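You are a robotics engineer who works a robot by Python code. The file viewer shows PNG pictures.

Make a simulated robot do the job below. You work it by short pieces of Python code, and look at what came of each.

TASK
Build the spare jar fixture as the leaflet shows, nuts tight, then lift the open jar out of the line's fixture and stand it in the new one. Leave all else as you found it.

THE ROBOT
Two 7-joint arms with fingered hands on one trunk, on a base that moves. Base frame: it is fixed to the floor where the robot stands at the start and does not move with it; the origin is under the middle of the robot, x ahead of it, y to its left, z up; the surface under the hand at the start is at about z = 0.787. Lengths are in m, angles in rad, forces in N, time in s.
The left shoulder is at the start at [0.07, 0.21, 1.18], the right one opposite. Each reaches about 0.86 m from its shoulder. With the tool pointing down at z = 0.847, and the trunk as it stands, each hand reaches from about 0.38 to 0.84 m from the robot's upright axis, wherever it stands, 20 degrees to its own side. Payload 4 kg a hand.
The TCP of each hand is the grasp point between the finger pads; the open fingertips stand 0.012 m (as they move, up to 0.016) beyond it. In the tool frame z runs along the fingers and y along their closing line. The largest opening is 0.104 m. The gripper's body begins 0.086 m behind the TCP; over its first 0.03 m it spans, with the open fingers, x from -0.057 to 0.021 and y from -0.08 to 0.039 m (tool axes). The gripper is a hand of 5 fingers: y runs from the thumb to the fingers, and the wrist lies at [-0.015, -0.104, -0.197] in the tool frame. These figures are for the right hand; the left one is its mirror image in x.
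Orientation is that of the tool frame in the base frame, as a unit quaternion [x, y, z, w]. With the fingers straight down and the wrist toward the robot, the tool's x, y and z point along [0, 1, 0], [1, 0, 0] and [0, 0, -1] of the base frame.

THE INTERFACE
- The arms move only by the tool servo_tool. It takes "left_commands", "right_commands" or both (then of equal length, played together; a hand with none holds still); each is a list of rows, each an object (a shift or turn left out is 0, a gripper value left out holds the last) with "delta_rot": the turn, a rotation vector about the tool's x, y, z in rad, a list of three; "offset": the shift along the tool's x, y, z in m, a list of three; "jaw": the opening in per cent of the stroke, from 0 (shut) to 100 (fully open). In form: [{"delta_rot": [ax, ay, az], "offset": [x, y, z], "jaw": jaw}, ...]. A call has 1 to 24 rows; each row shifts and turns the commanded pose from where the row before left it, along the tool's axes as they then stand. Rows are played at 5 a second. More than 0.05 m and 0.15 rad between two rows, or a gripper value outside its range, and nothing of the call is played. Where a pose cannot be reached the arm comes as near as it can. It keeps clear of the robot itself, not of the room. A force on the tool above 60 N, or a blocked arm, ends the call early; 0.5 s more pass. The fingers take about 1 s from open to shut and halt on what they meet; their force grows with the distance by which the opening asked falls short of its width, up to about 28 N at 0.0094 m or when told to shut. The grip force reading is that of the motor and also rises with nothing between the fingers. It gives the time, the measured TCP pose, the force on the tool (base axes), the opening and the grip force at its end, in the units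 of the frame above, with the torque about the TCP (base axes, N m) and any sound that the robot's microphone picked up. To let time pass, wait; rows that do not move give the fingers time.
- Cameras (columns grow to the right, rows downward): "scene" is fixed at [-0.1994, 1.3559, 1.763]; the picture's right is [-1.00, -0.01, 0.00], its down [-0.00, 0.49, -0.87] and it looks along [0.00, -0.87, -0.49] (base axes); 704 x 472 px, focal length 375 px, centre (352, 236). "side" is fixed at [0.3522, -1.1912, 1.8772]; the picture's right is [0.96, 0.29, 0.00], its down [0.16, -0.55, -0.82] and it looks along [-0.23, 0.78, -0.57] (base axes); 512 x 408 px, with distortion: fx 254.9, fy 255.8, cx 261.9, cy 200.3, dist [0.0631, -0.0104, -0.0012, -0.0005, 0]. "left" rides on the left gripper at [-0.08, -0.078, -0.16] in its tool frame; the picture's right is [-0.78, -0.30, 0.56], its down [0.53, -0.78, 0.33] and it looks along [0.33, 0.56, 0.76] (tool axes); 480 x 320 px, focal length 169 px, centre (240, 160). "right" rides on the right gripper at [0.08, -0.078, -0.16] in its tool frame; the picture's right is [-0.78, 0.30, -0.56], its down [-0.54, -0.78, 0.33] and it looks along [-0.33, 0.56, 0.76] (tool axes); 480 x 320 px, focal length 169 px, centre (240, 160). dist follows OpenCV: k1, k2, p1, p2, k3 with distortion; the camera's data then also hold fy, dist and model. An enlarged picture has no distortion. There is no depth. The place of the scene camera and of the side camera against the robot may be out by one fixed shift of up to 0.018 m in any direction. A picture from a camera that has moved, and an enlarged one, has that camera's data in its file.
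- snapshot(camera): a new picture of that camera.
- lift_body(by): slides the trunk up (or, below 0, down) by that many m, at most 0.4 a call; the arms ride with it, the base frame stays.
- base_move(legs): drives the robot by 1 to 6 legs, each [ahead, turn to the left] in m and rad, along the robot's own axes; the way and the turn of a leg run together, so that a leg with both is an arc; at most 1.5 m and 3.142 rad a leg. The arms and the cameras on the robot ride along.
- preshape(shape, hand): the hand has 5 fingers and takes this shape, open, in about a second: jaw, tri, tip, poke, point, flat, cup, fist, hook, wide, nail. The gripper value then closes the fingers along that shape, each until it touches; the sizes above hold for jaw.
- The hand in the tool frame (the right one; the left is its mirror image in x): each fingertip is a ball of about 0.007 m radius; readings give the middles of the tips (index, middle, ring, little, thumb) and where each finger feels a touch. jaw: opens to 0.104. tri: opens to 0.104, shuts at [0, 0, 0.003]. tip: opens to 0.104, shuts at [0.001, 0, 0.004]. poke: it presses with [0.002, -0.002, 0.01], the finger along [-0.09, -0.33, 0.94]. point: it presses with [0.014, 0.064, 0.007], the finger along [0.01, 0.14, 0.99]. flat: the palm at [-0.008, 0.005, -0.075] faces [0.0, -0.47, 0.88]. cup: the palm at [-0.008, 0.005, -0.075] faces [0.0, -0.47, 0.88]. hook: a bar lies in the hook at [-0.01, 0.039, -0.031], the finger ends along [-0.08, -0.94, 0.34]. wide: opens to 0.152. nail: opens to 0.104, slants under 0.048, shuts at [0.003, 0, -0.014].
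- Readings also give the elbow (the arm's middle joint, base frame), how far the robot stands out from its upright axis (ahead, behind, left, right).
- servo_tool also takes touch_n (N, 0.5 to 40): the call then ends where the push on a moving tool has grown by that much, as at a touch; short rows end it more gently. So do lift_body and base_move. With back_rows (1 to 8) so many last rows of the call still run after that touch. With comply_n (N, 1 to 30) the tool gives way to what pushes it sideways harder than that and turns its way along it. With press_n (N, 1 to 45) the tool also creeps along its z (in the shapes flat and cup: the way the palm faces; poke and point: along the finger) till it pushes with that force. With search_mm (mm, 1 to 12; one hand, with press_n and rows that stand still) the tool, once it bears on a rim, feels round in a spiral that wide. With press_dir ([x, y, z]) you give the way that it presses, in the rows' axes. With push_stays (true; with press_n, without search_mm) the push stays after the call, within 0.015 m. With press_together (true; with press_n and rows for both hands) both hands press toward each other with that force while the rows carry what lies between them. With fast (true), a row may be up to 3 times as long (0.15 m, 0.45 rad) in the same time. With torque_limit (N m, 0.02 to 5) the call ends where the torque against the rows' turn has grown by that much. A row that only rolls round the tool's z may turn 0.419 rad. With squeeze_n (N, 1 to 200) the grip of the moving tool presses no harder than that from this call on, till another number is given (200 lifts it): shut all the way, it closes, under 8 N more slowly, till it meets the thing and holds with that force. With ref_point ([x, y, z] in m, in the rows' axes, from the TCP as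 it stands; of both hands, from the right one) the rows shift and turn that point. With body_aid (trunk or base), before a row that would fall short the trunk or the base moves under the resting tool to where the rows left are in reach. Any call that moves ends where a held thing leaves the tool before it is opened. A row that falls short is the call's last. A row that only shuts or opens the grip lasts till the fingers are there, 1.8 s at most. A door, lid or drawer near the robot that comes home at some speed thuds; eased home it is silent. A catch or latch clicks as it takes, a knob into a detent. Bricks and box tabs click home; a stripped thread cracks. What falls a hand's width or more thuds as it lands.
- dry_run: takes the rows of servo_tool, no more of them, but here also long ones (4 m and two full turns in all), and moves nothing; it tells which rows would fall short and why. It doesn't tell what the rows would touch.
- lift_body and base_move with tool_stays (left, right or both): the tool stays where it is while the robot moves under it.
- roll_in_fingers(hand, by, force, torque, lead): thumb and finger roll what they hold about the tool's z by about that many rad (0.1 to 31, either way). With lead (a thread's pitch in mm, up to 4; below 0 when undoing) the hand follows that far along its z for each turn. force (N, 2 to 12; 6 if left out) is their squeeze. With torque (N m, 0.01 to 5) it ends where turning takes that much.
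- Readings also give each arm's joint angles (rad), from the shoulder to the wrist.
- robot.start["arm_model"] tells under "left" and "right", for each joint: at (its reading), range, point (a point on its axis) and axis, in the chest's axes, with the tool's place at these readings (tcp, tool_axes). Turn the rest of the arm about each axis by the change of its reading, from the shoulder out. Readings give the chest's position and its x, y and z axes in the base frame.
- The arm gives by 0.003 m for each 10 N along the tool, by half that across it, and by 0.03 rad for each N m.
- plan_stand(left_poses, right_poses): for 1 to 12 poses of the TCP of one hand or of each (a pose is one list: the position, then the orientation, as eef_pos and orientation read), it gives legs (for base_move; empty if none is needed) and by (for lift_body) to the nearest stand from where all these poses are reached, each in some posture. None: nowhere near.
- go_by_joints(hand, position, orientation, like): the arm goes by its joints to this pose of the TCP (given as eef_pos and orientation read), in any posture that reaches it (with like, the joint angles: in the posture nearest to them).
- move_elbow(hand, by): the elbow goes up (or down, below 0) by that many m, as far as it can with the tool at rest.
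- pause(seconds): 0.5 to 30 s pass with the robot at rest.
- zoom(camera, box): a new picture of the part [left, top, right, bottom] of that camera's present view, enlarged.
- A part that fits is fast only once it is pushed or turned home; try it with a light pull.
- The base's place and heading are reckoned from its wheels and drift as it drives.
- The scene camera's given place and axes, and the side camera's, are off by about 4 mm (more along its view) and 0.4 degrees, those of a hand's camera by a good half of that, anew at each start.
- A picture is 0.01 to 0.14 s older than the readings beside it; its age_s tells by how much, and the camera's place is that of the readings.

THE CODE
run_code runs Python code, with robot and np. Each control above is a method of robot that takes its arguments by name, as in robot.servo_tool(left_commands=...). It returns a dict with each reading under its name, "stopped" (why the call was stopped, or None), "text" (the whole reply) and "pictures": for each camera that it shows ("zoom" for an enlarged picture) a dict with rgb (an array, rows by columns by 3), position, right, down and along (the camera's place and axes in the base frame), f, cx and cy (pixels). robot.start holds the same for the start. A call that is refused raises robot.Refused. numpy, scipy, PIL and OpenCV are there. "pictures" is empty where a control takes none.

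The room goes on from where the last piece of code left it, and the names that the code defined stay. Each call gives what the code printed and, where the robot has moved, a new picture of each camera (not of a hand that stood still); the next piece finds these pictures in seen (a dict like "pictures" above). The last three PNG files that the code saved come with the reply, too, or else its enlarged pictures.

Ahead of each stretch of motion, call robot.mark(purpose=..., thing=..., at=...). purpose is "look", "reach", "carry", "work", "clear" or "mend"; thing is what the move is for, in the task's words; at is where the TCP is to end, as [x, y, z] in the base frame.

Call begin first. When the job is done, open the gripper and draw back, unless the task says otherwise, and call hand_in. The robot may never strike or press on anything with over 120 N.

Request:
begin()

```text
The code runs in /workdir/runs/start0.
time: 0.0
left_eef_pos: [0.4506, 0.2113, 1.1311]
left_orientation: [0.707, 0.707, 0.0, 0.001]
left_ft_force: [0.6, 0.6, 0.0]
left_moment: [0.0, -0.03, 0.01]
left_gripper_width: 0.1041
left_grip_force: 0.2
left_shape: jaw
left_fingertips: [[-0.0063, 0.0576, 0.0026], [0.0109, 0.0592, 0.0042], [0.0277, 0.0601, -0.0003], [0.0432, 0.0567, -0.0194], [-0.0005, -0.0597, 0.0016]]
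left_joint angles: [1.382, 0.965, -0.766, 2.246, 1.26, -1.887, 1.045]
left_elbow: [0.2665, 0.4755, 1.1556]
right_eef_pos: [0.5456, -0.204, 1.0693]
right_orientation: [0.707, 0.707, 0.001, -0.001]
right_ft_force: [0.0, 1.1, -0.5]
right_moment: [-0.02, -0.04, 0.01]
right_gripper_width: 0.1036
right_grip_force: 0.1
right_shape: jaw
right_fingertips: [[0.0064, 0.0588, 0.0032], [-0.0113, 0.0587, 0.0039], [-0.0284, 0.0592, 0.0003], [-0.0432, 0.0568, -0.0195], [-0.0002, -0.0588, 0.0018]]
right_joint angles: [1.299, 0.784, -0.937, 1.993, -2.161, 1.717, -2.183]
right_elbow: [0.3091, -0.4592, 1.1249]
trunk travel left (down, up): [-0.675, 0.265]
robot x, y, heading: [0.0003, -0.0156, 0.004]
stands out: [0.622, 0.27, 0.565, 0.524]
chest position: [-0.0, -0.0148, 1.1802]
chest axes: [[1.0, 0.0001, -0.0002], [-0.0001, 1.0, 0.0001], [0.0002, -0.0001, 1.0]]
at 0 s; pictures: scene, right, left, side
```

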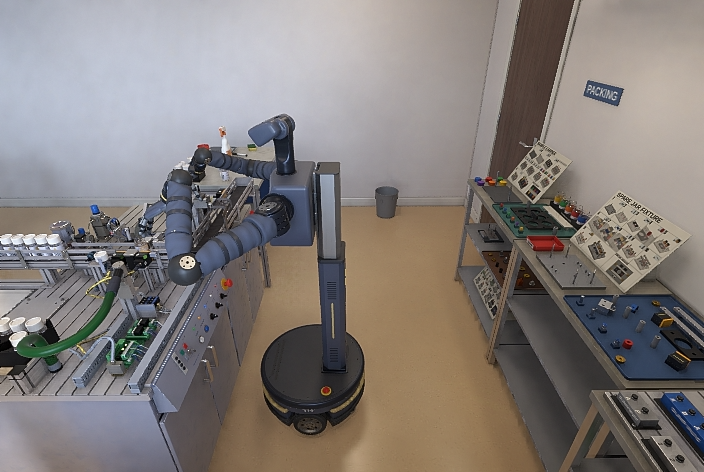

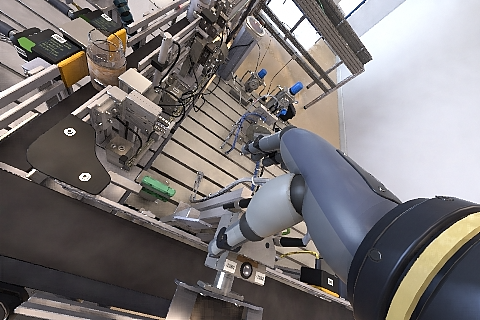

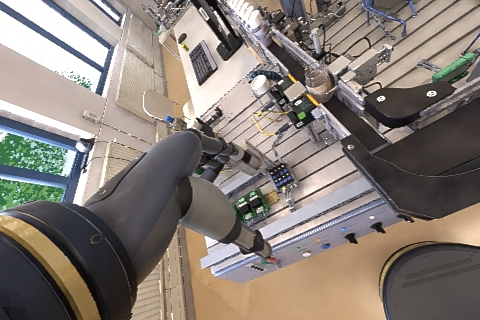

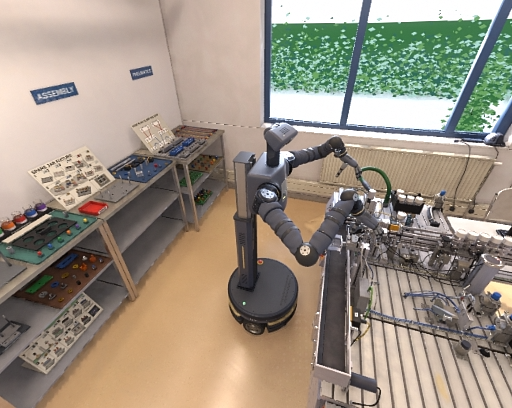

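```python
from PIL import Image
import os
def save(p,name,scale=1):
    im=Image.fromarray(p['rgb'])
    if scale!=1: im=im.resize((int(im.width*scale),int(im.height*scale)),Image.LANCZOS)
    im.save(name)
def Z(cam,box,name=None):
    r=robot.zoom(camera=cam,box=box); p=r['pictures']['zoom']
    if name: save(p,name)
    return p
z1=Z('scene',[570,180,700,300],'z1.png')
z2=Z('scene',[555,270,704,400],'z2.png')
z3=Z('scene',[510,215,630,305],'z3.png')
print({k:v for k,v in z1.items() if k!='rgb'}, z1['rgb'].shape)
print(robot.start.keys()); print(robot.start['arm_model'])
```

```text
{'position': array([-0.1994,  1.3559,  1.763 ]), 'right': array([-1.    , -0.0053,  0.    ]), 'down': array([-0.0026,  0.4894, -0.872 ]), 'along': array([ 0.0046, -0.872 , -0.4894]), 'f': 1474.1, 'cx': -680.5, 'cy': 220.3, 'age_s': 0.07} (472, 704, 3)
dict_keys(['stopped', 'text', 'time', 'left_eef_pos', 'left_orientation', 'left_ft_force', 'left_moment', 'left_gripper_width', 'left_grip_force', 'left_shape', 'left_fingertips', 'left_joint angles', 'left_elbow', 'right_eef_pos', 'right_orientation', 'right_ft_force', 'right_moment', 'right_gripper_width', 'right_grip_force', 'right_shape', 'right_fingertips', 'right_joint angles', 'right_elbow', 'trunk travel left (down, up)', 'robot x, y, heading', 'stands out', 'chest position', 'chest axes', 'pictures', 'arm_model'])
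{'left': {'at': [1.38213, 0.96604, -0.76655, 2.24606, 1.2603, -1.88653, 1.04528], 'range': [[-1.15192, 2.96706], [-0.40143, 2.56563], [-2.56563, 2.56563], [0.03491, 2.51327], [-2.86234, 2.86234], [-2.00713, 2.00713], [-3.00197, 3.00197]], 'point': [[0.0698, 0.1551, 0.0001], [0.0698, 0.2251, 0.0001], [0.1251, 0.3065, -0.0105], [0.268, 0.4887, -0.0231], [0.3046, 0.415, 0.0359], [0.3455, 0.2417, 0.1487], [0.3786, 0.2417, 0.1048]], 'axis': [[0.0, -1.0, 0.0001], [0.1873, 0.0001, 0.9823], [-0.5585, -0.8226, 0.1066], [0.4521, -0.4096, -0.7924], [-0.1938, 0.822, -0.5354], [-0.691, -0.5018, -0.5204], [-0.6018, 0.0005, 0.7986]], 'slides': [False, False, False, False, False, False, False], 'tcp': [0.4499, 0.2266, -0.0485], 'tool_axes': [[0.0002, 1.0, -0.0005], [1.0, -0.0002, 0.0], [0.0, -0.0005, -1.0]]}, 'right': {'at': [1.29852, 0.78418, -0.93689, 1.99282, -2.16107, 1.7174, -2.18341], 'range': [[-1.15192, 2.96706], [-0.40143, 2.56563], [-2.56563, 2.56563], [0.03491, 2.51327], [-2.86234, 2.86234], [-2.00713, 2.00713], [-3.00197, 3.00197]], 'point': [[0.0698, -0.1549, 0.0001], [0.0698, -0.2249, 0.0001], [0.1373, -0.2948, -0.0187], [0.3089, -0.4466, -0.0543], [0.3635, -0.3745, -0.0089], [0.4406, -0.2038, 0.0879], [0.4737, -0.2038, 0.0439]], 'axis': [[0.0, -1.0, 0.0001], [-0.2687, -0.0001, -0.9632], [0.6819, -0.7063, -0.1902], [-0.1864, -0.4193, 0.8885], [0.366, 0.8096, 0.4588], [-0.6538, 0.5746, -0.4924], [0.6018, 0.0003, -0.7987]], 'slides': [False, False, False, False, False, False, False], 'tcp': [0.545, -0.1888, -0.1094], 'tool_axes': [[-0.0006, 1.0, -0.0001], [1.0, 0.0006, 0.0], [0.0, -0.0001, -1.0]]}}
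at 0 s; pictures: z1.png, z2.png, z3.png
```

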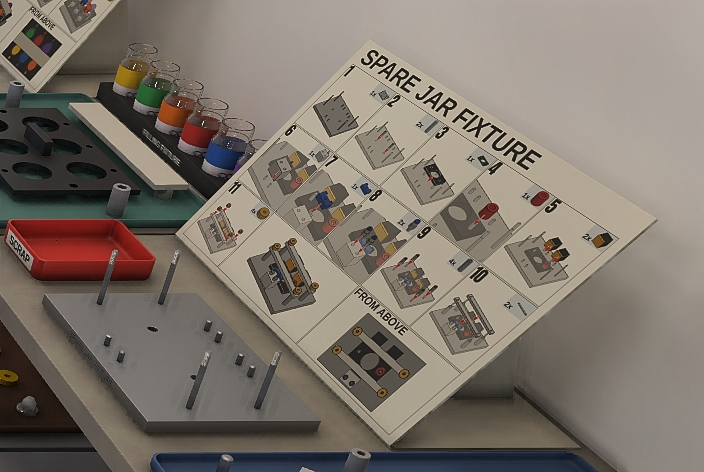

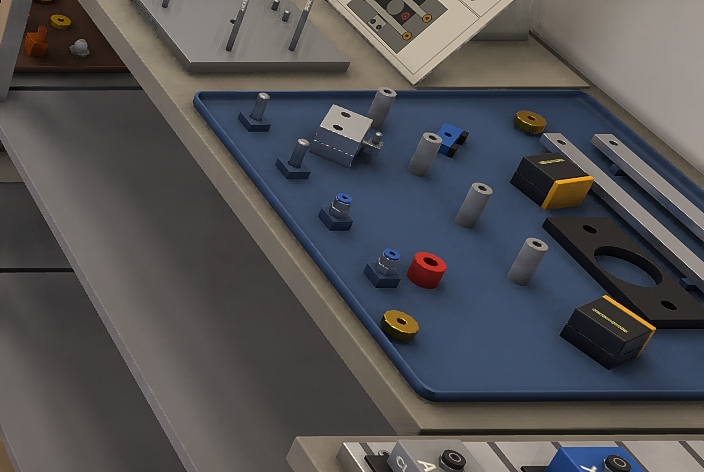

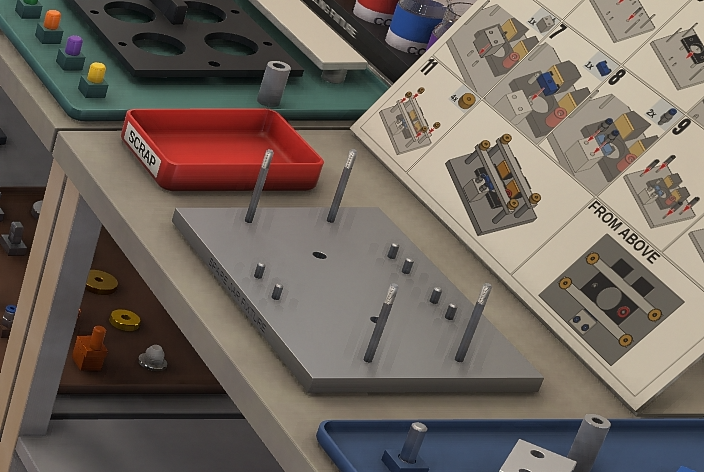

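```python
import cv2
def warp(p,quad,size,name):
    W,H=size
    M=cv2.getPerspectiveTransform(np.float32(quad),np.float32([[0,0],[W,0],[W,H],[0,H]]))
    out=cv2.warpPerspective(p['rgb'],M,(W,H),flags=cv2.INTER_CUBIC)
    Image.fromarray(out).save(name); return out
z4=Z('scene',[580,185,690,260],'z4.png')
z5=Z('side',[25,140,125,220],'z5.png')
z6=Z('side',[80,135,180,215],'z6.png')
print({k:v for k,v in z5.items() if k!='rgb'}, z5['rgb'].shape)
```

```text
{'position': array([ 0.3522, -1.1912,  1.8772]), 'right': array([0.9583, 0.2856, 0.    ]), 'down': array([ 0.1639, -0.5501, -0.8189]), 'along': array([-0.2339,  0.7848, -0.574 ]), 'f': 1335.8, 'cx': 1201.3, 'cy': 307.8, 'age_s': 0.082} (410, 512, 3)
at 0 s; pictures: z4.png, z5.png, z6.png
```

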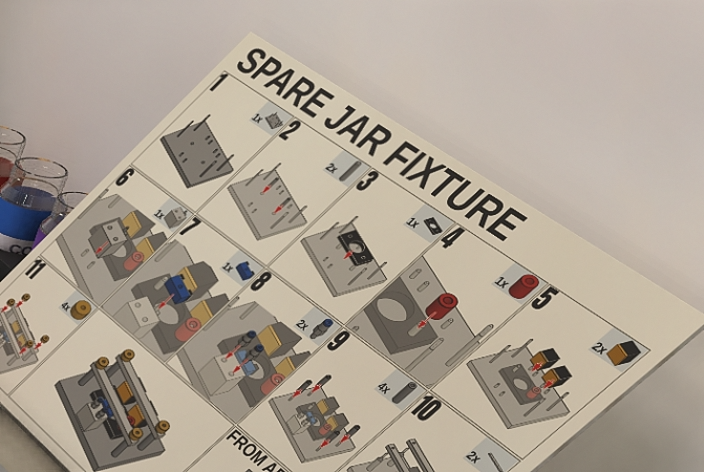

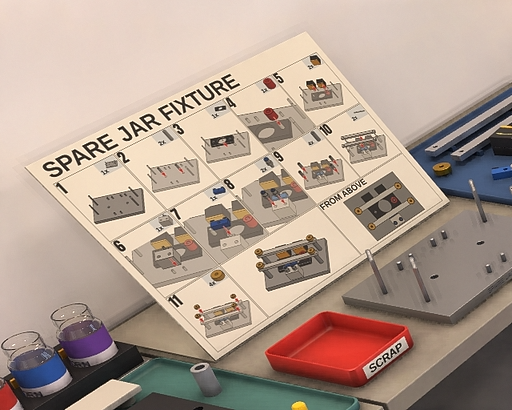

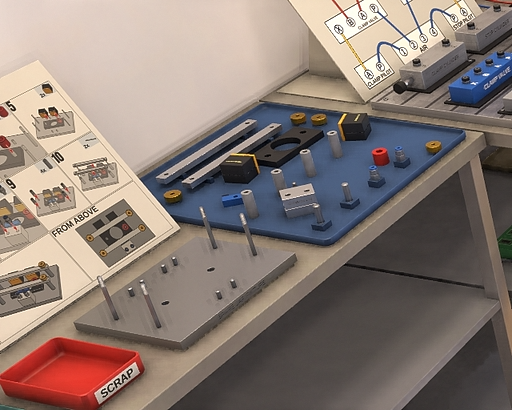

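```python
def ray(p,u,v):
    d=np.array(p['along'])+np.array(p['right'])*(u-p['cx'])/p['f']+np.array(p['down'])*(v-p['cy'])/p['f']
    return np.array(p['position'],float), d/np.linalg.norm(d)
def proj(p,X):
    X=np.asarray(X,float); d=X-np.array(p['position'])
    z=d@np.array(p['along'])
    return np.stack([p['cx']+p['f']*(d@np.array(p['right']))/z, p['cy']+p['f']*(d@np.array(p['down']))/z],-1)
def onz(p,u,v,z):
    o,d=ray(p,u,v); return o+d*(z-o[2])/d[2]
def tri(*obs):
    A=np.zeros((3,3)); b=np.zeros(3); R=[]
    for p,u,v in obs:
        o,d=ray(p,u,v); M=np.eye(3)-np.outer(d,d); A+=M; b+=M@o; R.append((o,M))
    X=np.linalg.solve(A,b)
    return X,[float(np.linalg.norm(M@(X-o))) for o,M in R]
np.set_printoptions(precision=4,suppress=True,linewidth=160)
# leaflet corners
pairs={'TL':((373,41),(25,163)),'TR':((657,218),(306,32)),'BR':((391,447),(449,202)),'BL':((177,233),(216,360))}
LF={}
for k,(a,b) in pairs.items():
    LF[k],e=tri((z1,*a),(z5,*b)); print(k,LF[k],e)
# plate corners (top)
for k,(a,b) in {'front-left':((174,209),(184,341)),'front-right':((311,378),(297,253)),'back-right':((543,379),(199,235)),'back-left':((382,208),(75,323))}.items():
    print(k,*tri((z3,*a),(z6,*b)))
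for k,(a,b) in {'s fl':((270,151),(142,281)),'s bl':((352,152),(100,277)),'s fr':((394,286),(243,212)),'s br':((487,285),(202,208))}.items():
    print(k,*tri((z3,*a),(z6,*b)))
```

```text
TL [-1.4082 -0.24    1.1037] [0.005678889073032425, 0.005678889073032988]
TR [-1.4108  0.1757  1.1003] [0.006892048014550059, 0.006892048014550241]
BR [-1.2621  0.1755  0.8389] [0.005549705879245148, 0.005549705879245423]
BL [-1.2554 -0.2436  0.8437] [0.0077095477745120124, 0.007709547774512051]
front-left [-1.0209 -0.0858  0.8531] [0.006576495393655632, 0.00657649539365554]
front-right [-1.0256  0.151   0.8512] [0.0060717294883682205, 0.006071729488368357]
back-right [-1.2009  0.1519  0.8519] [0.005608410956804775, 0.005608410956804669]
back-left [-1.2014 -0.0892  0.851 ] [0.008201997393018728, 0.008201997393018776]
s fl [-1.0768 -0.0653  0.9248] [0.004758447839487274, 0.00475844783948727]
s bl [-1.1464 -0.0677  0.9213] [0.006208499928009696, 0.006208499928009464]
s fr [-1.0786  0.1311  0.9228] [0.005068639767388243, 0.005068639767388214]
s br [-1.1495  0.1281  0.9207] [0.006302230709697571, 0.0063022307096973415]
at 0 s; pictures: none, as the robot has not moved
```

```python
def mosaic(cam,box,zf=6):
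    base=seen[cam] if 'seen' in globals() and cam in seen else robot.start['pictures'][cam]
    H,W=base['rgb'].shape[:2]
    w,h=W/zf,H/zf
    l,t,r,b=box
    nx=int(np.ceil((r-l)/(w*0.92))); ny=int(np.ceil((b-t)/(h*0.92)))
    tiles=[]
    for j in range(ny):
        for i in range(nx):
            x0=l+(0 if nx==1 else i*(r-l-w)/(nx-1)); y0=t+(0 if ny==1 else j*(b-t-h)/(ny-1))
            x0=min(max(x0,0),W-w); y0=min(max(y0,0),H-h)
            tiles.append(Z(cam,[x0,y0,x0+w,y0+h]))
    f=tiles[0]['f']
    ims=[]
    L=min(-q['cx']*f/q['f'] for q in tiles); T=min(-q['cy']*f/q['f'] for q in tiles)
    Rr=max((q['rgb'].shape[1]-q['cx'])*f/q['f'] for q in tiles); B=max((q['rgb'].shape[0]-q['cy'])*f/q['f'] for q in tiles)
    OW,OH=int(Rr-L),int(B-T)
    acc=np.zeros((OH,OW,3),np.float32); wt=np.zeros((OH,OW,1),np.float32)
    for q in tiles:
        s=f/q['f']
        M=np.float32([[s,0,-q['cx']*s-L+0.5*(s-1)],[0,s,-q['cy']*s-T+0.5*(s-1)]])
        hh,ww=q['rgb'].shape[:2]
        m=np.minimum(np.minimum(np.arange(ww)+1,ww-np.arange(ww))[None,:],np.minimum(np.arange(hh)+1,hh-np.arange(hh))[:,None]).clip(0,20).astype(np.float32)**2
        a=cv2.warpAffine(q['rgb'].astype(np.float32),M,(OW,OH),flags=cv2.INTER_CUBIC,borderMode=cv2.BORDER_REPLICATE)
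        m=cv2.warpAffine(m,M,(OW,OH))[...,None]
        acc+=a*m; wt+=m
    out=dict(tiles[0]); out['rgb']=(acc/np.maximum(wt,1e-6)).clip(0,255).astype(np.uint8); out['cx']=-L; out['cy']=-T
    return out
SC0=mosaic('scene',[490,175,704,400])
SD0=mosaic('side',[20,135,185,230])
print(SC0['rgb'].shape,SD0['rgb'].shape,SC0['f'],SD0['f'])
def conv(p,q,u,v):
    o,d=ray(p,u,v); return proj(q,o+d)
quad=[conv(z1,SC0,*pairs[k][0]) for k in ['TL','TR','BR','BL']]
warp(SC0,quad,(1680,1200),'lf_scene.png')
quad=[conv(z5,SD0,*pairs[k][1]) for k in ['TL','TR','BR','BL']]
warp(SD0,quad,(1260,900),'lf_side.png')
save(SC0,'sc0.png')
```

```text
(1349, 1283, 3) (581, 979, 3) 2247.7 1578.5
at 0 s; pictures: lf_scene.png, lf_side.png, sc0.png
```

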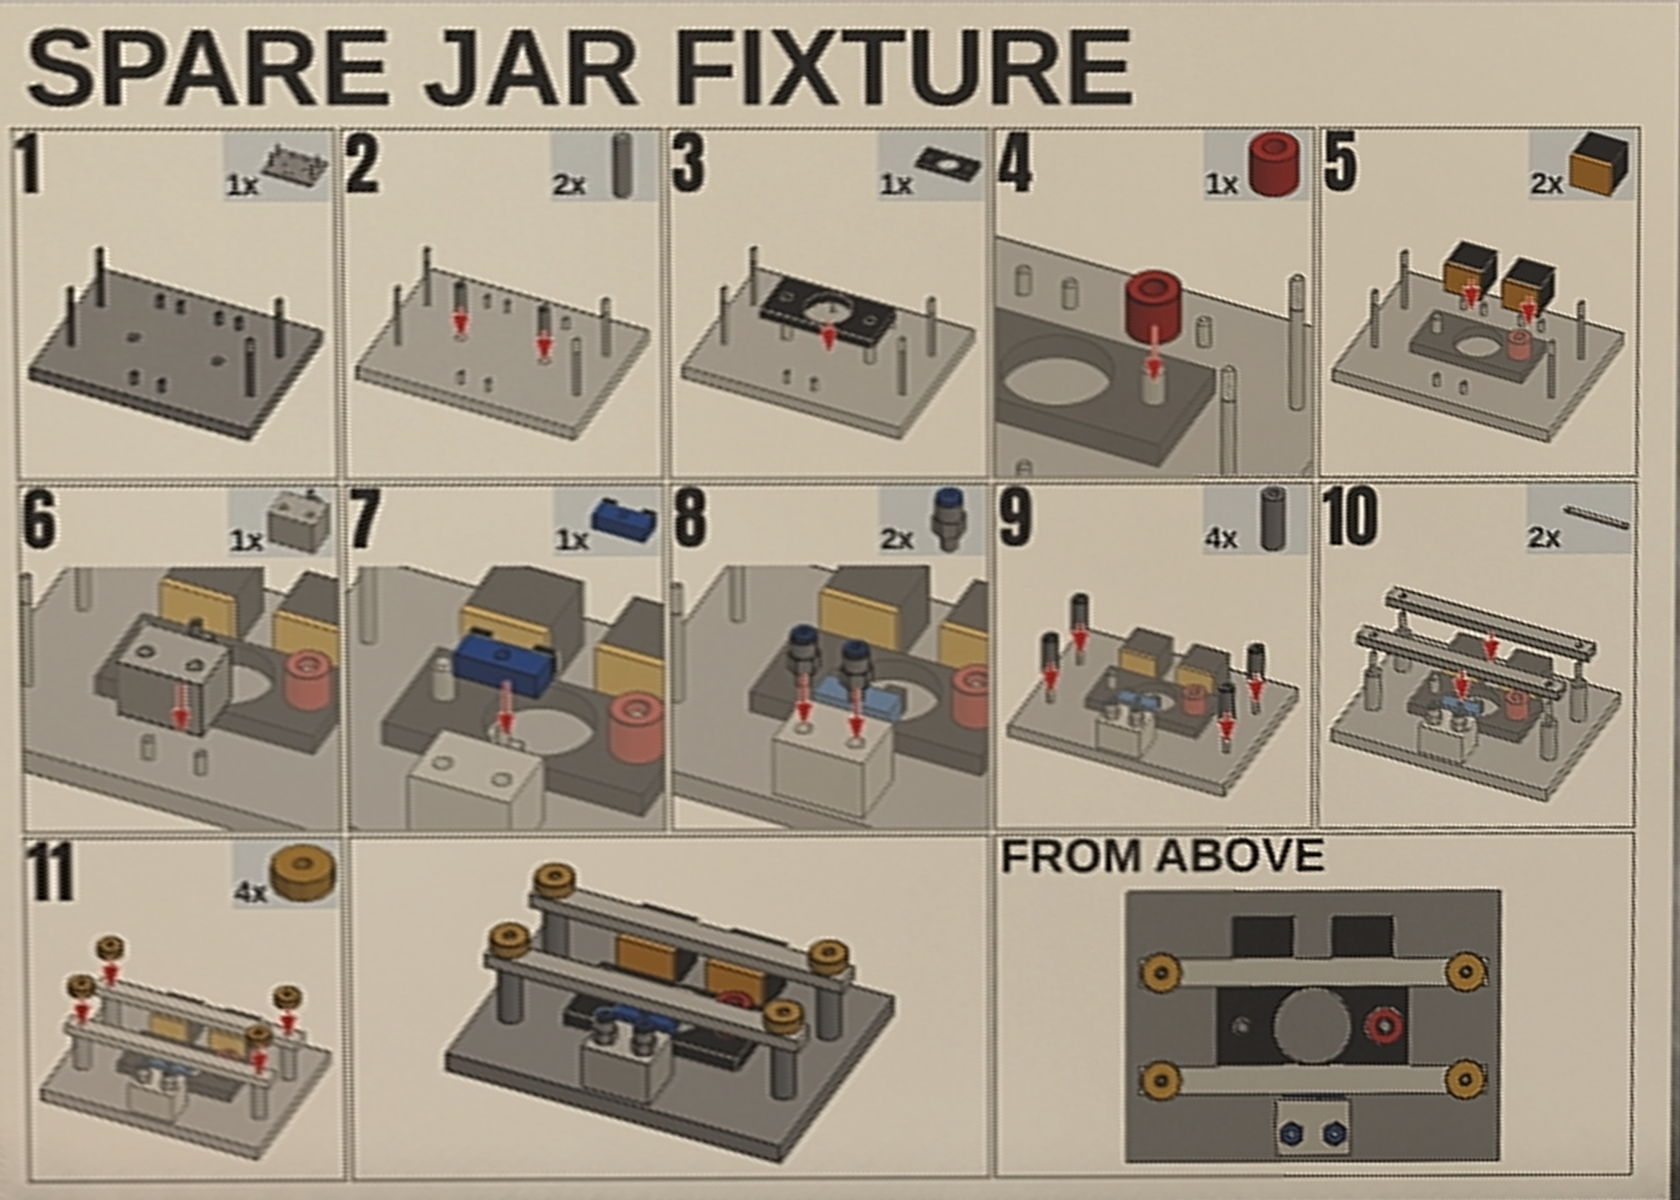

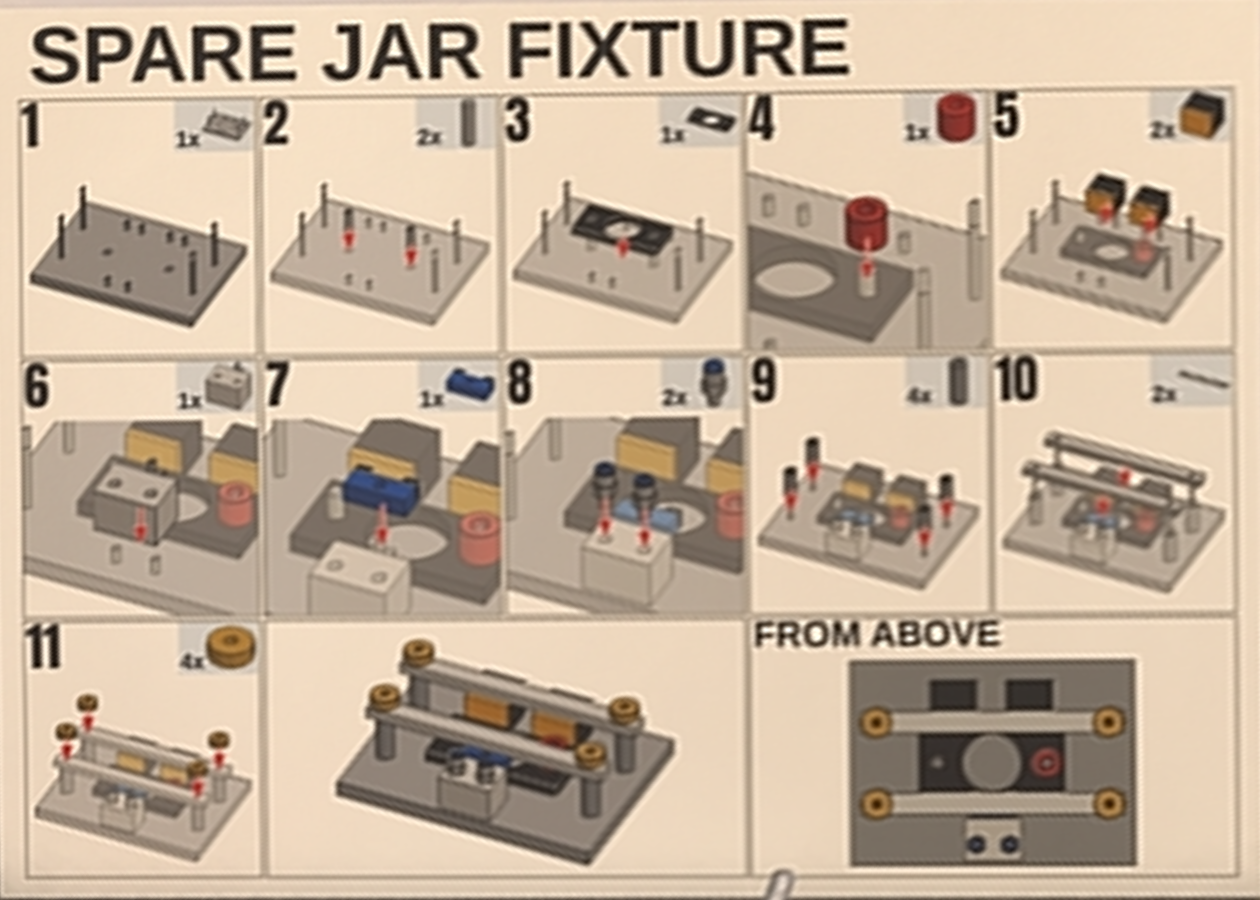

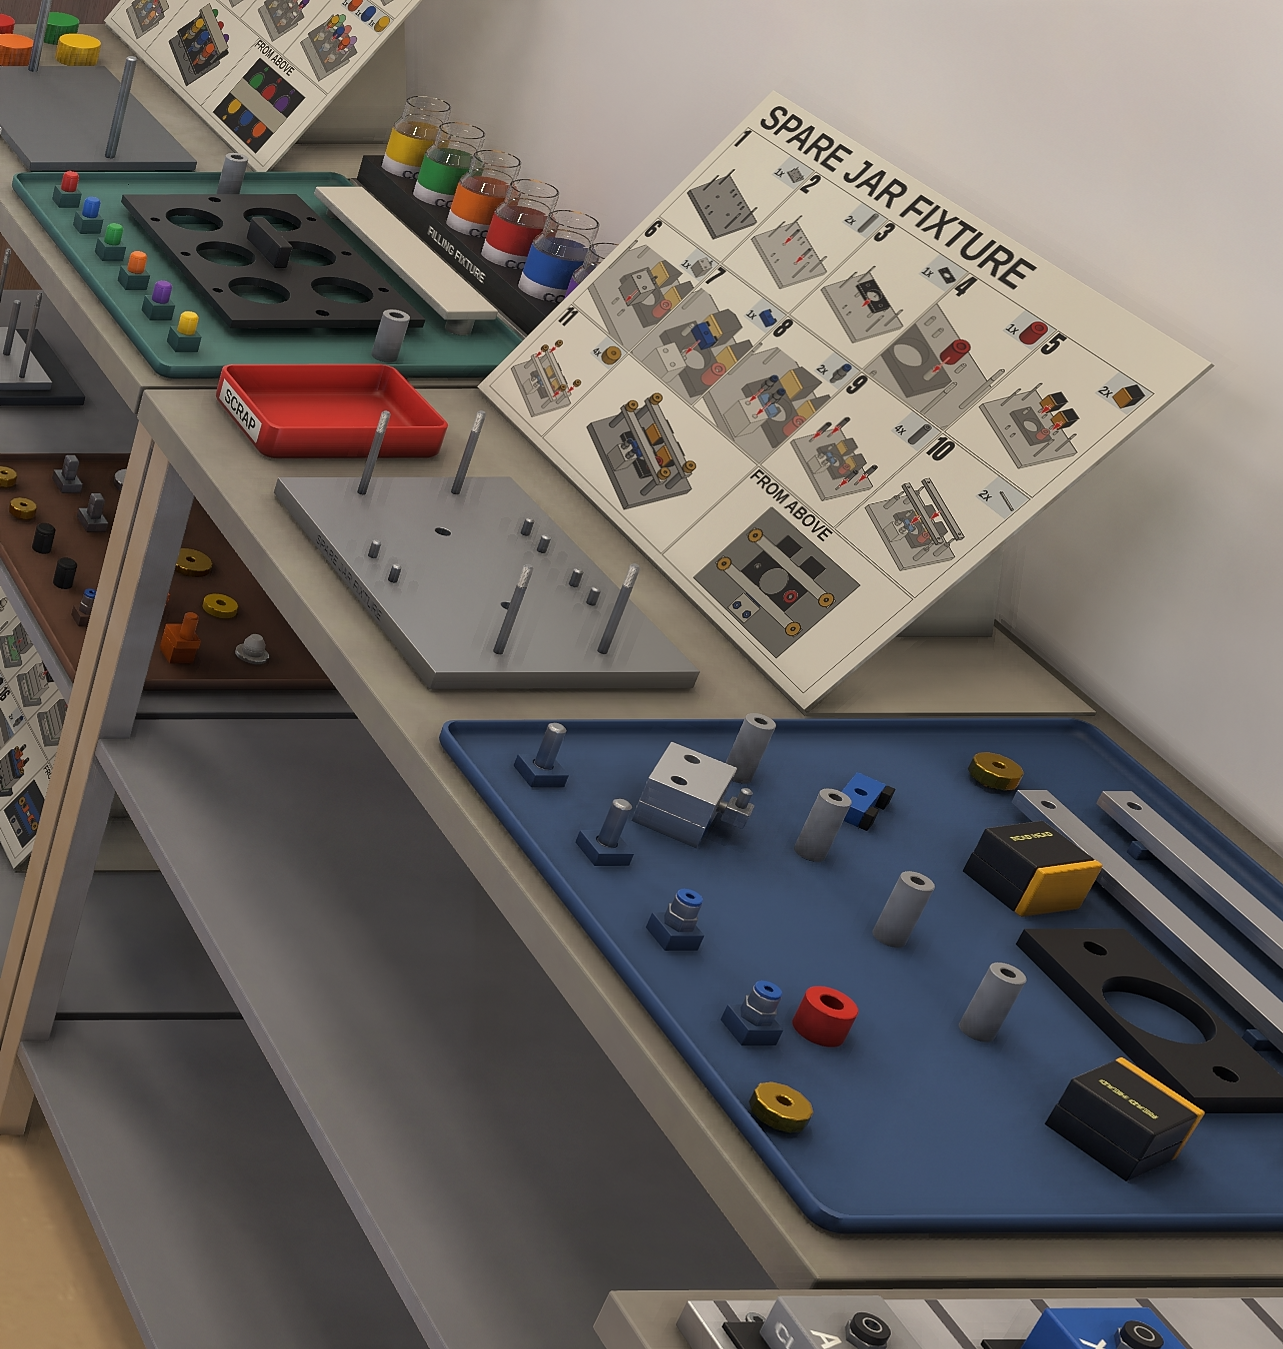

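```python
JR=Z('right',[50,10,170,120],'jr.png')
JL=Z('left',[270,40,390,130],'jl.png')
JS=Z('side',[350,180,440,255],'js.png')
JC=Z('scene',[70,215,190,305])
save(SD0,'sd0.png')
R0=mosaic('right',[0,0,300,240],3); L0=mosaic('left',[200,0,480,240],3)
im=Image.new('RGB',(1500,1000))
im.paste(Image.fromarray(JR['rgb']).resize((720,int(720*JR['rgb'].shape[0]/JR['rgb'].shape[1]))),(0,0))
im.paste(Image.fromarray(JL['rgb']).resize((720,int(720*JL['rgb'].shape[0]/JL['rgb'].shape[1]))),(750,0))
im.paste(Image.fromarray(JS['rgb']),(0,550)); im.paste(Image.fromarray(JC['rgb']),(750,520))
im.save('j.png')
save(R0,'r0.png'); save(L0,'l0.png')
print(JR['rgb'].shape,JL['rgb'].shape)
```

```text
(320, 480, 3) (320, 480, 3)
at 0 s; pictures: j.png, r0.png, l0.png
```

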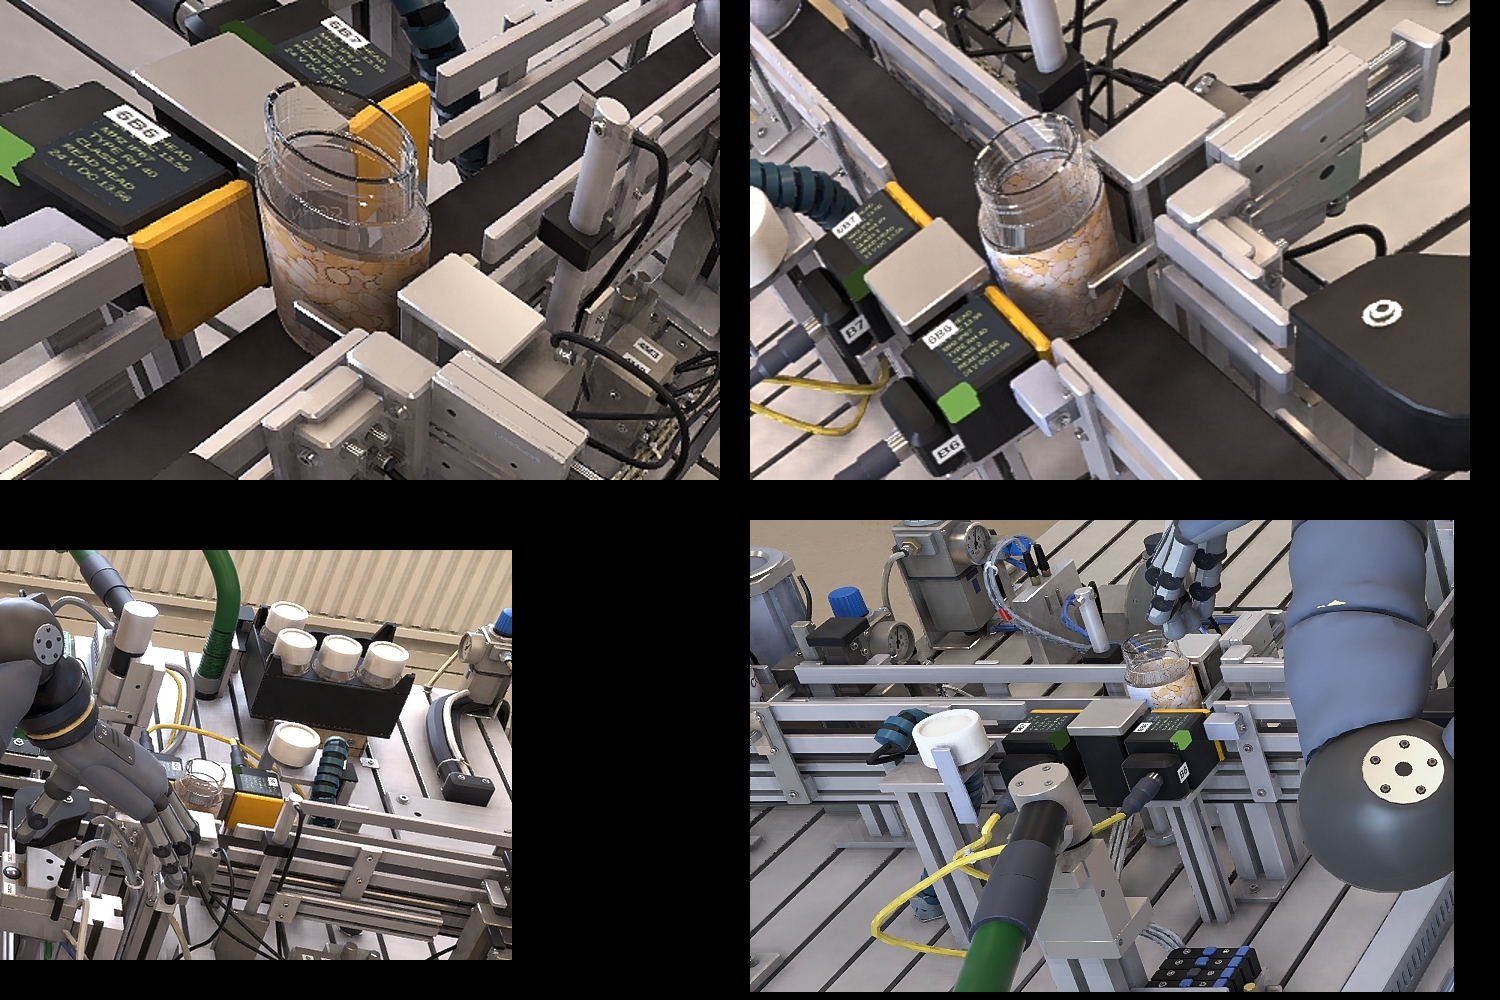

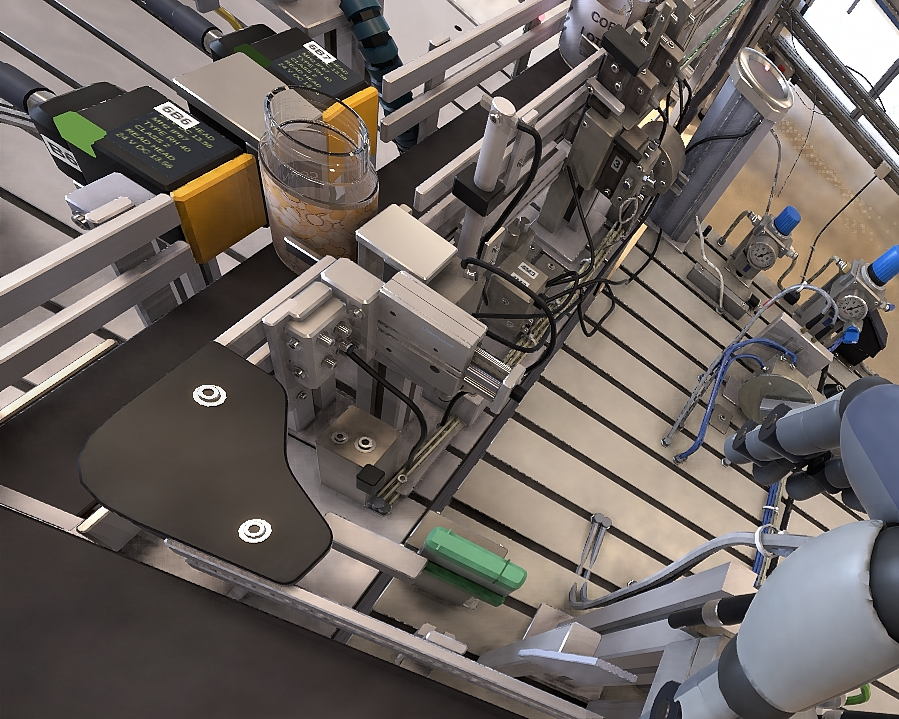

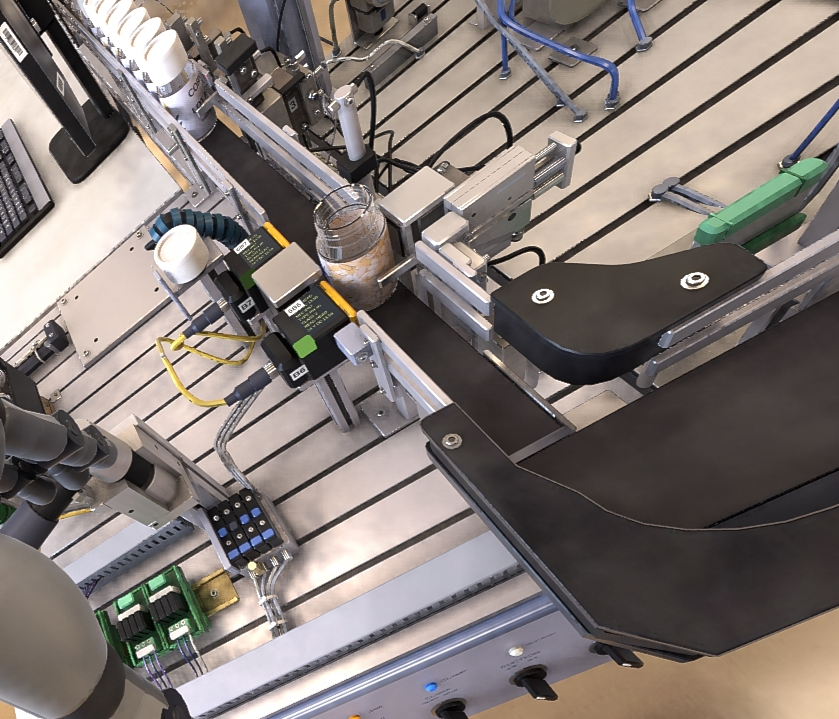

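```python
P1=mosaic('left',[230,195,420,290],6); save(P1,'p1.png')
P2=mosaic('scene',[150,265,260,400],6); save(P2,'p2.png')
JR6=Z('right',[70,20,150,100]); JL6=Z('left',[285,50,365,110])
im=Image.new('RGB',(1500,1000))
im.paste(Image.fromarray(JR6['rgb']).resize((750,500),Image.LANCZOS),(0,0))
im.paste(Image.fromarray(JL6['rgb']).resize((750,500),Image.LANCZOS),(750,0))
JC6=Z('scene',[105,225,185,275]); JS6=Z('side',[365,200,425,250])
im.paste(Image.fromarray(JC6['rgb']),(0,510)); im.paste(Image.fromarray(JS6['rgb']),(750,510))
im.save('j.png')
print(tri((R0,316,121),(L0,345,208)))
```

```text
(array([0.6664, 0.0286, 1.0035]), [0.001538675886443394, 0.0015386758864432586])
at 0 s; pictures: p1.png, p2.png, j.png
```

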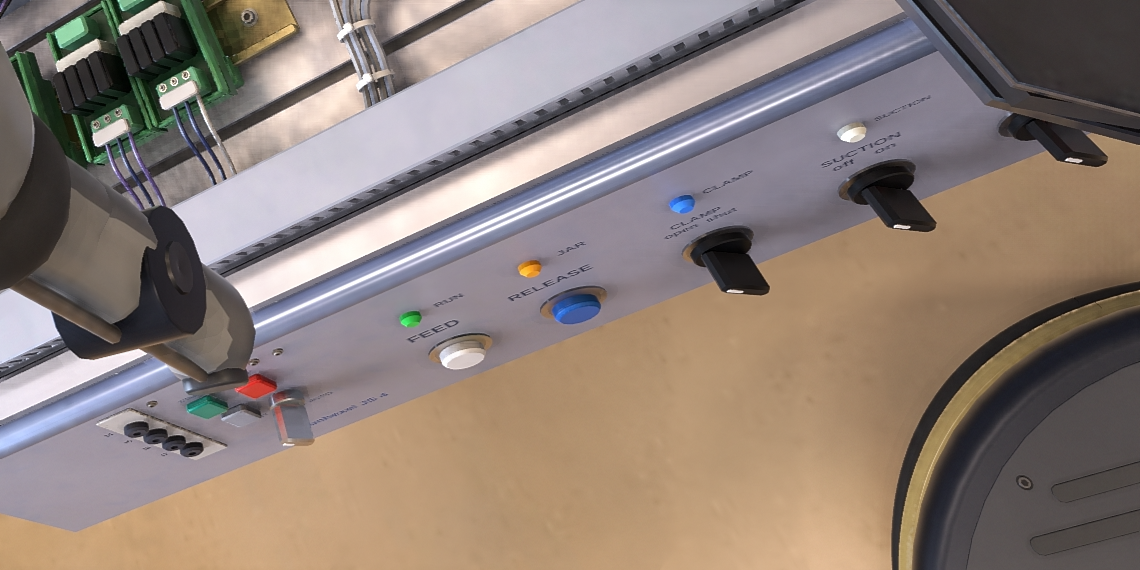

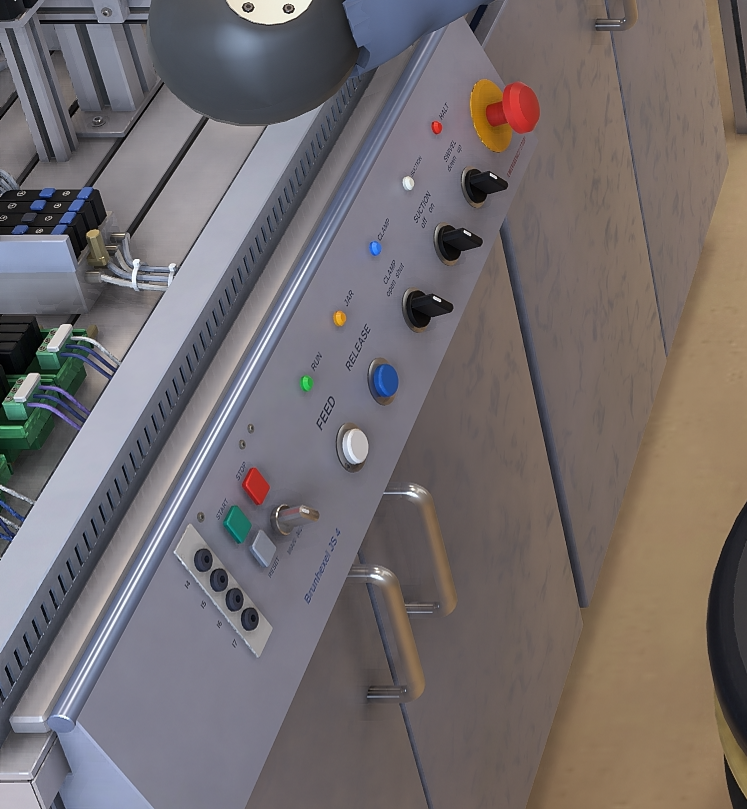

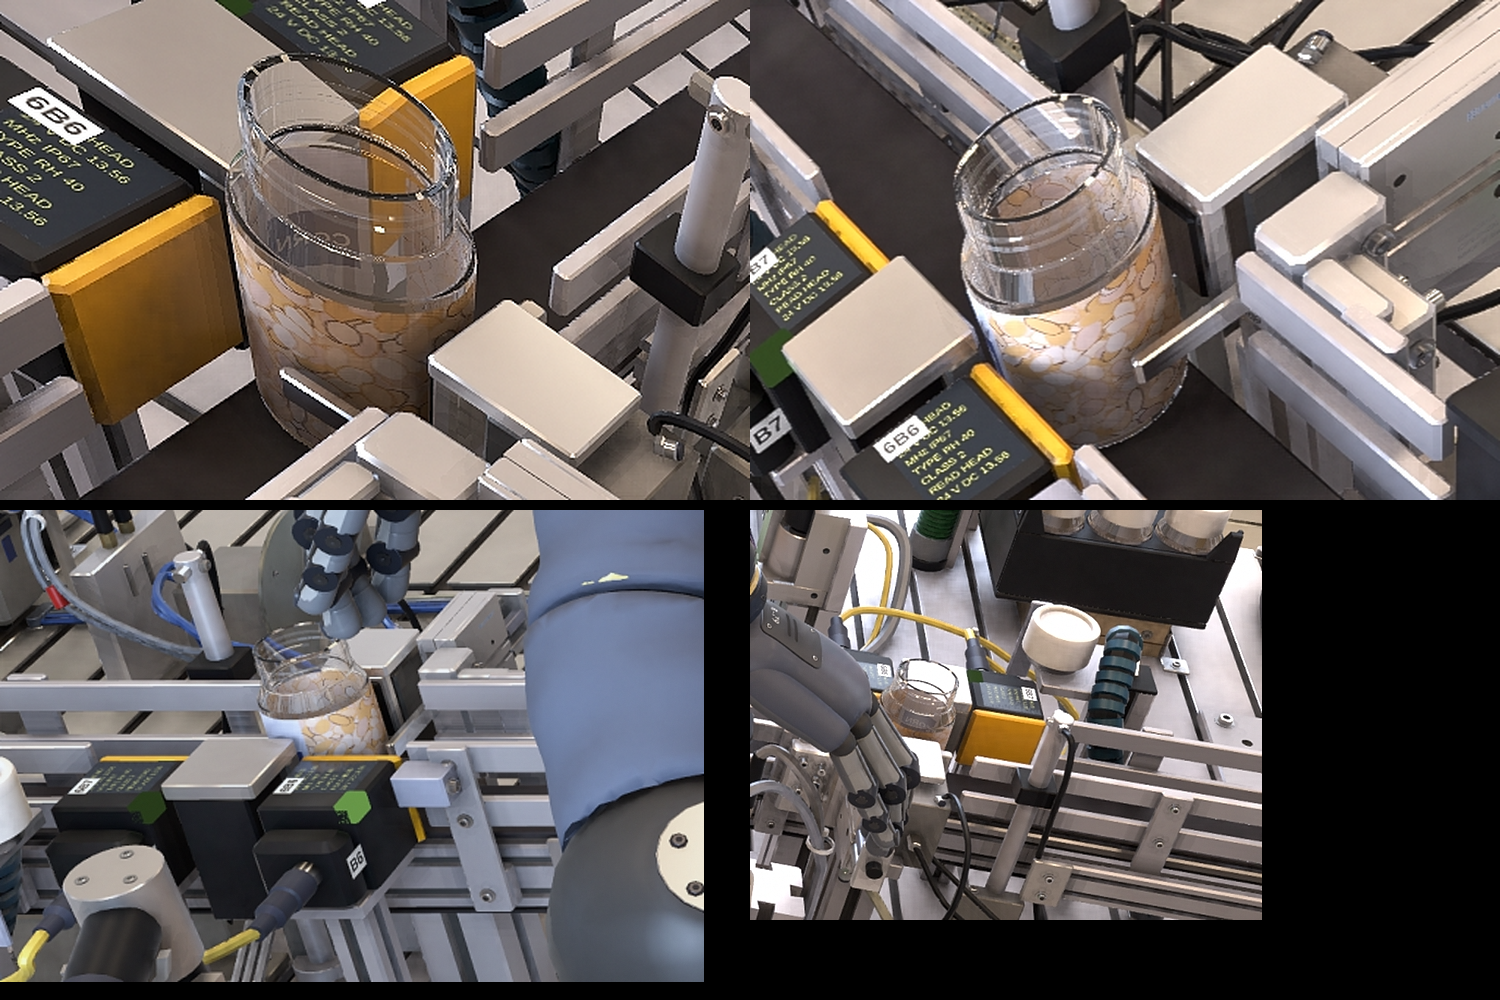

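```python
def crop(p,box,s=1):
    l,t,r,b=[int(round(x)) for x in box]
    H,W=p['rgb'].shape[:2]
    M=np.float32([[s,0,-l*s+0.5*(s-1)],[0,s,-t*s+0.5*(s-1)]])
    q=dict(p); q['rgb']=cv2.warpAffine(p['rgb'],M,(int((r-l)*s),int((b-t)*s)),flags=cv2.INTER_CUBIC)
    q['f']=p['f']*s; q['cx']=(p['cx']-l)*s; q['cy']=(p['cy']-t)*s
    return q
SD1=crop(SD0,[400,80,960,420],2.5); save(SD1,'sd1.png')
```

```text
at 0 s; pictures: sd1.png
```

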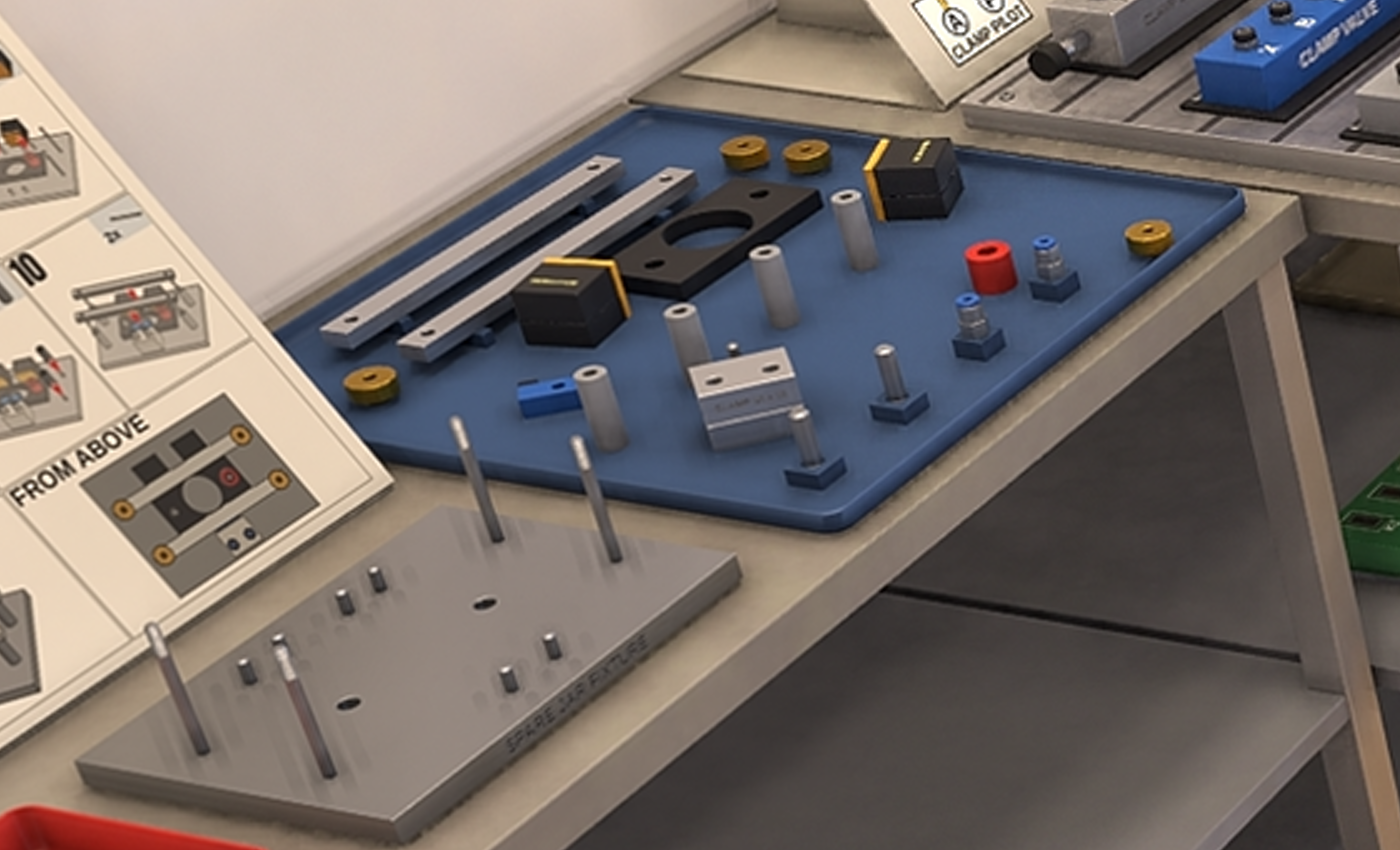

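```python
obs0={'dowel1':((556,727),(798,412)),'dowel2':((622,803),(884,349)),'fit1':((689,896),(967,299)),'fit2':((768,988),(1044,242)),
'bush':((832,1000),(988,250)),'nutF':((785,1100),(1148,230)),'nutB':((997,765),(370,377)),
'sp1':((760,720),(590,372)),'sp2':((835,797),(680,311)),'sp3':((917,880),(765,252)),'sp4':((1009,973),(846,197)),
'cylh1':((692,759),(714,381)),'cylh2':((679,780),(771,366)),'cylpin':((747,791),(733,346)),'jaw':((860,791),(560,385)),
'nest1':((1095,947),(654,264)),'nest2':((1225,1074),(760,193)),'rail1a':((1048,804),(426,332)),'rail2a':((1134,805),(351,319)),
'rh1':((1034,838),(553,281)),'rh2':((1130,1100),(920,150)),
'holeL':((443,531),(348,703)),'holeR':((508,604),(484,603)),
'sFL':((386,413),(279,640)),'sBL':((481,413),(153,627)),'sFR':((527,568),(578,439)),'sBR':((633,568),(457,420)),
'sFLb':((363,491),(328,774)),'sBLb':((456,491),(202,750)),'sFRb':((499,651),(615,558)),'sBRb':((603,651),(496,538)),
'pc1':((375,543),(507,669)),'pc2':((395,567),(550,636)),'ph1':((528,521),(245,661)),'ph3':((577,572),(344,592)),'ph4':((595,590),(376,570)),
'cFL':((276,479),(394,821)),'cFR':((434,672),(737,553)),'cBR':((699,672),(440,505)),'cBL':((513,478),(76,762))}
for k,(a,b) in obs0.items():
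    X,e=tri((SC0,*a),(SD1,*b)); print(k,X,round(e[0],4))
for k,b in {'nut3':(744,146),'nut4':(806,150)}.items(): print(k,onz(SD1,*b,0.852))
for k,b in {'r1b':(667,178),'r2b':(595,166)}.items(): print(k,onz(SD1,*b,0.86))
```

```text
dowel1 [-1.0517  0.2416  0.8784] 0.0048
dowel2 [-1.053   0.3129  0.8778] 0.0051
fit1 [-1.0543  0.3842  0.8707] 0.0044
fit2 [-1.0555  0.4554  0.8702] 0.0046
bush [-1.094   0.4545  0.8603] 0.0049
nutF [-1.0338  0.5162  0.8511] 0.0045
nutB [-1.3323  0.2461  0.8527] 0.0051
sp1 [-1.177   0.2406  0.8831] 0.0053
sp2 [-1.1785  0.312   0.882 ] 0.0051
sp3 [-1.1796  0.3832  0.8818] 0.005
sp4 [-1.1814  0.4549  0.8808] 0.005
cylh1 [-1.1238  0.2657  0.8727] 0.0052
cylh2 [-1.1039  0.2863  0.8735] 0.0048
cylpin [-1.137   0.2982  0.8746] 0.0054
jaw [-1.2316  0.27    0.8512] 0.0054
nest1 [-1.2786  0.403   0.8502] 0.0051
nest2 [-1.2795  0.4959  0.8496] 0.0045
rail1a [-1.3313  0.2889  0.8577] 0.005
rail2a [-1.3821  0.2901  0.8578] 0.0054
rh1 [-1.2831  0.3363  0.8721] 0.005
rh2 [-1.192   0.5337  0.8712] 0.0041
holeL [-1.1132 -0.0163  0.8528] 0.0059
holeR [-1.1139  0.0749  0.8529] 0.0057
sFL [-1.0769 -0.0656  0.9242] 0.0048
sBL [-1.1469 -0.068   0.9214] 0.0066
sFR [-1.0795  0.1291  0.9204] 0.0053
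sBR [-1.1496  0.1283  0.9201] 0.0052
sFLb [-1.0781 -0.0681  0.8539] 0.0063
sBLb [-1.148  -0.0686  0.8538] 0.0062
sFRb [-1.081   0.1283  0.8526] 0.0053
sBRb [-1.1512  0.1276  0.8524] 0.0052
pc1 [-1.0464  0.0158  0.8639] 0.0056
pc2 [-1.0468  0.0456  0.8638] 0.0054
ph1 [-1.1703 -0.0132  0.8638] 0.0058
ph3 [-1.1712  0.0511  0.8634] 0.0057
ph4 [-1.1719  0.0727  0.8631] 0.0059
cFL [-1.0231 -0.0889  0.852 ] 0.0054
cFR [-1.0269  0.1505  0.8517] 0.0052
cBR [-1.2038  0.1486  0.8507] 0.0053
cBL [-1.2014 -0.0897  0.8514] 0.0071
nut3 [-1.317   0.5363  0.852 ]
nut4 [-1.2783  0.5422  0.852 ]
r1b [-1.3189  0.4744  0.86  ]
r2b [-1.3695  0.4757  0.86  ]
at 0 s; pictures: none, as the robot has not moved
```

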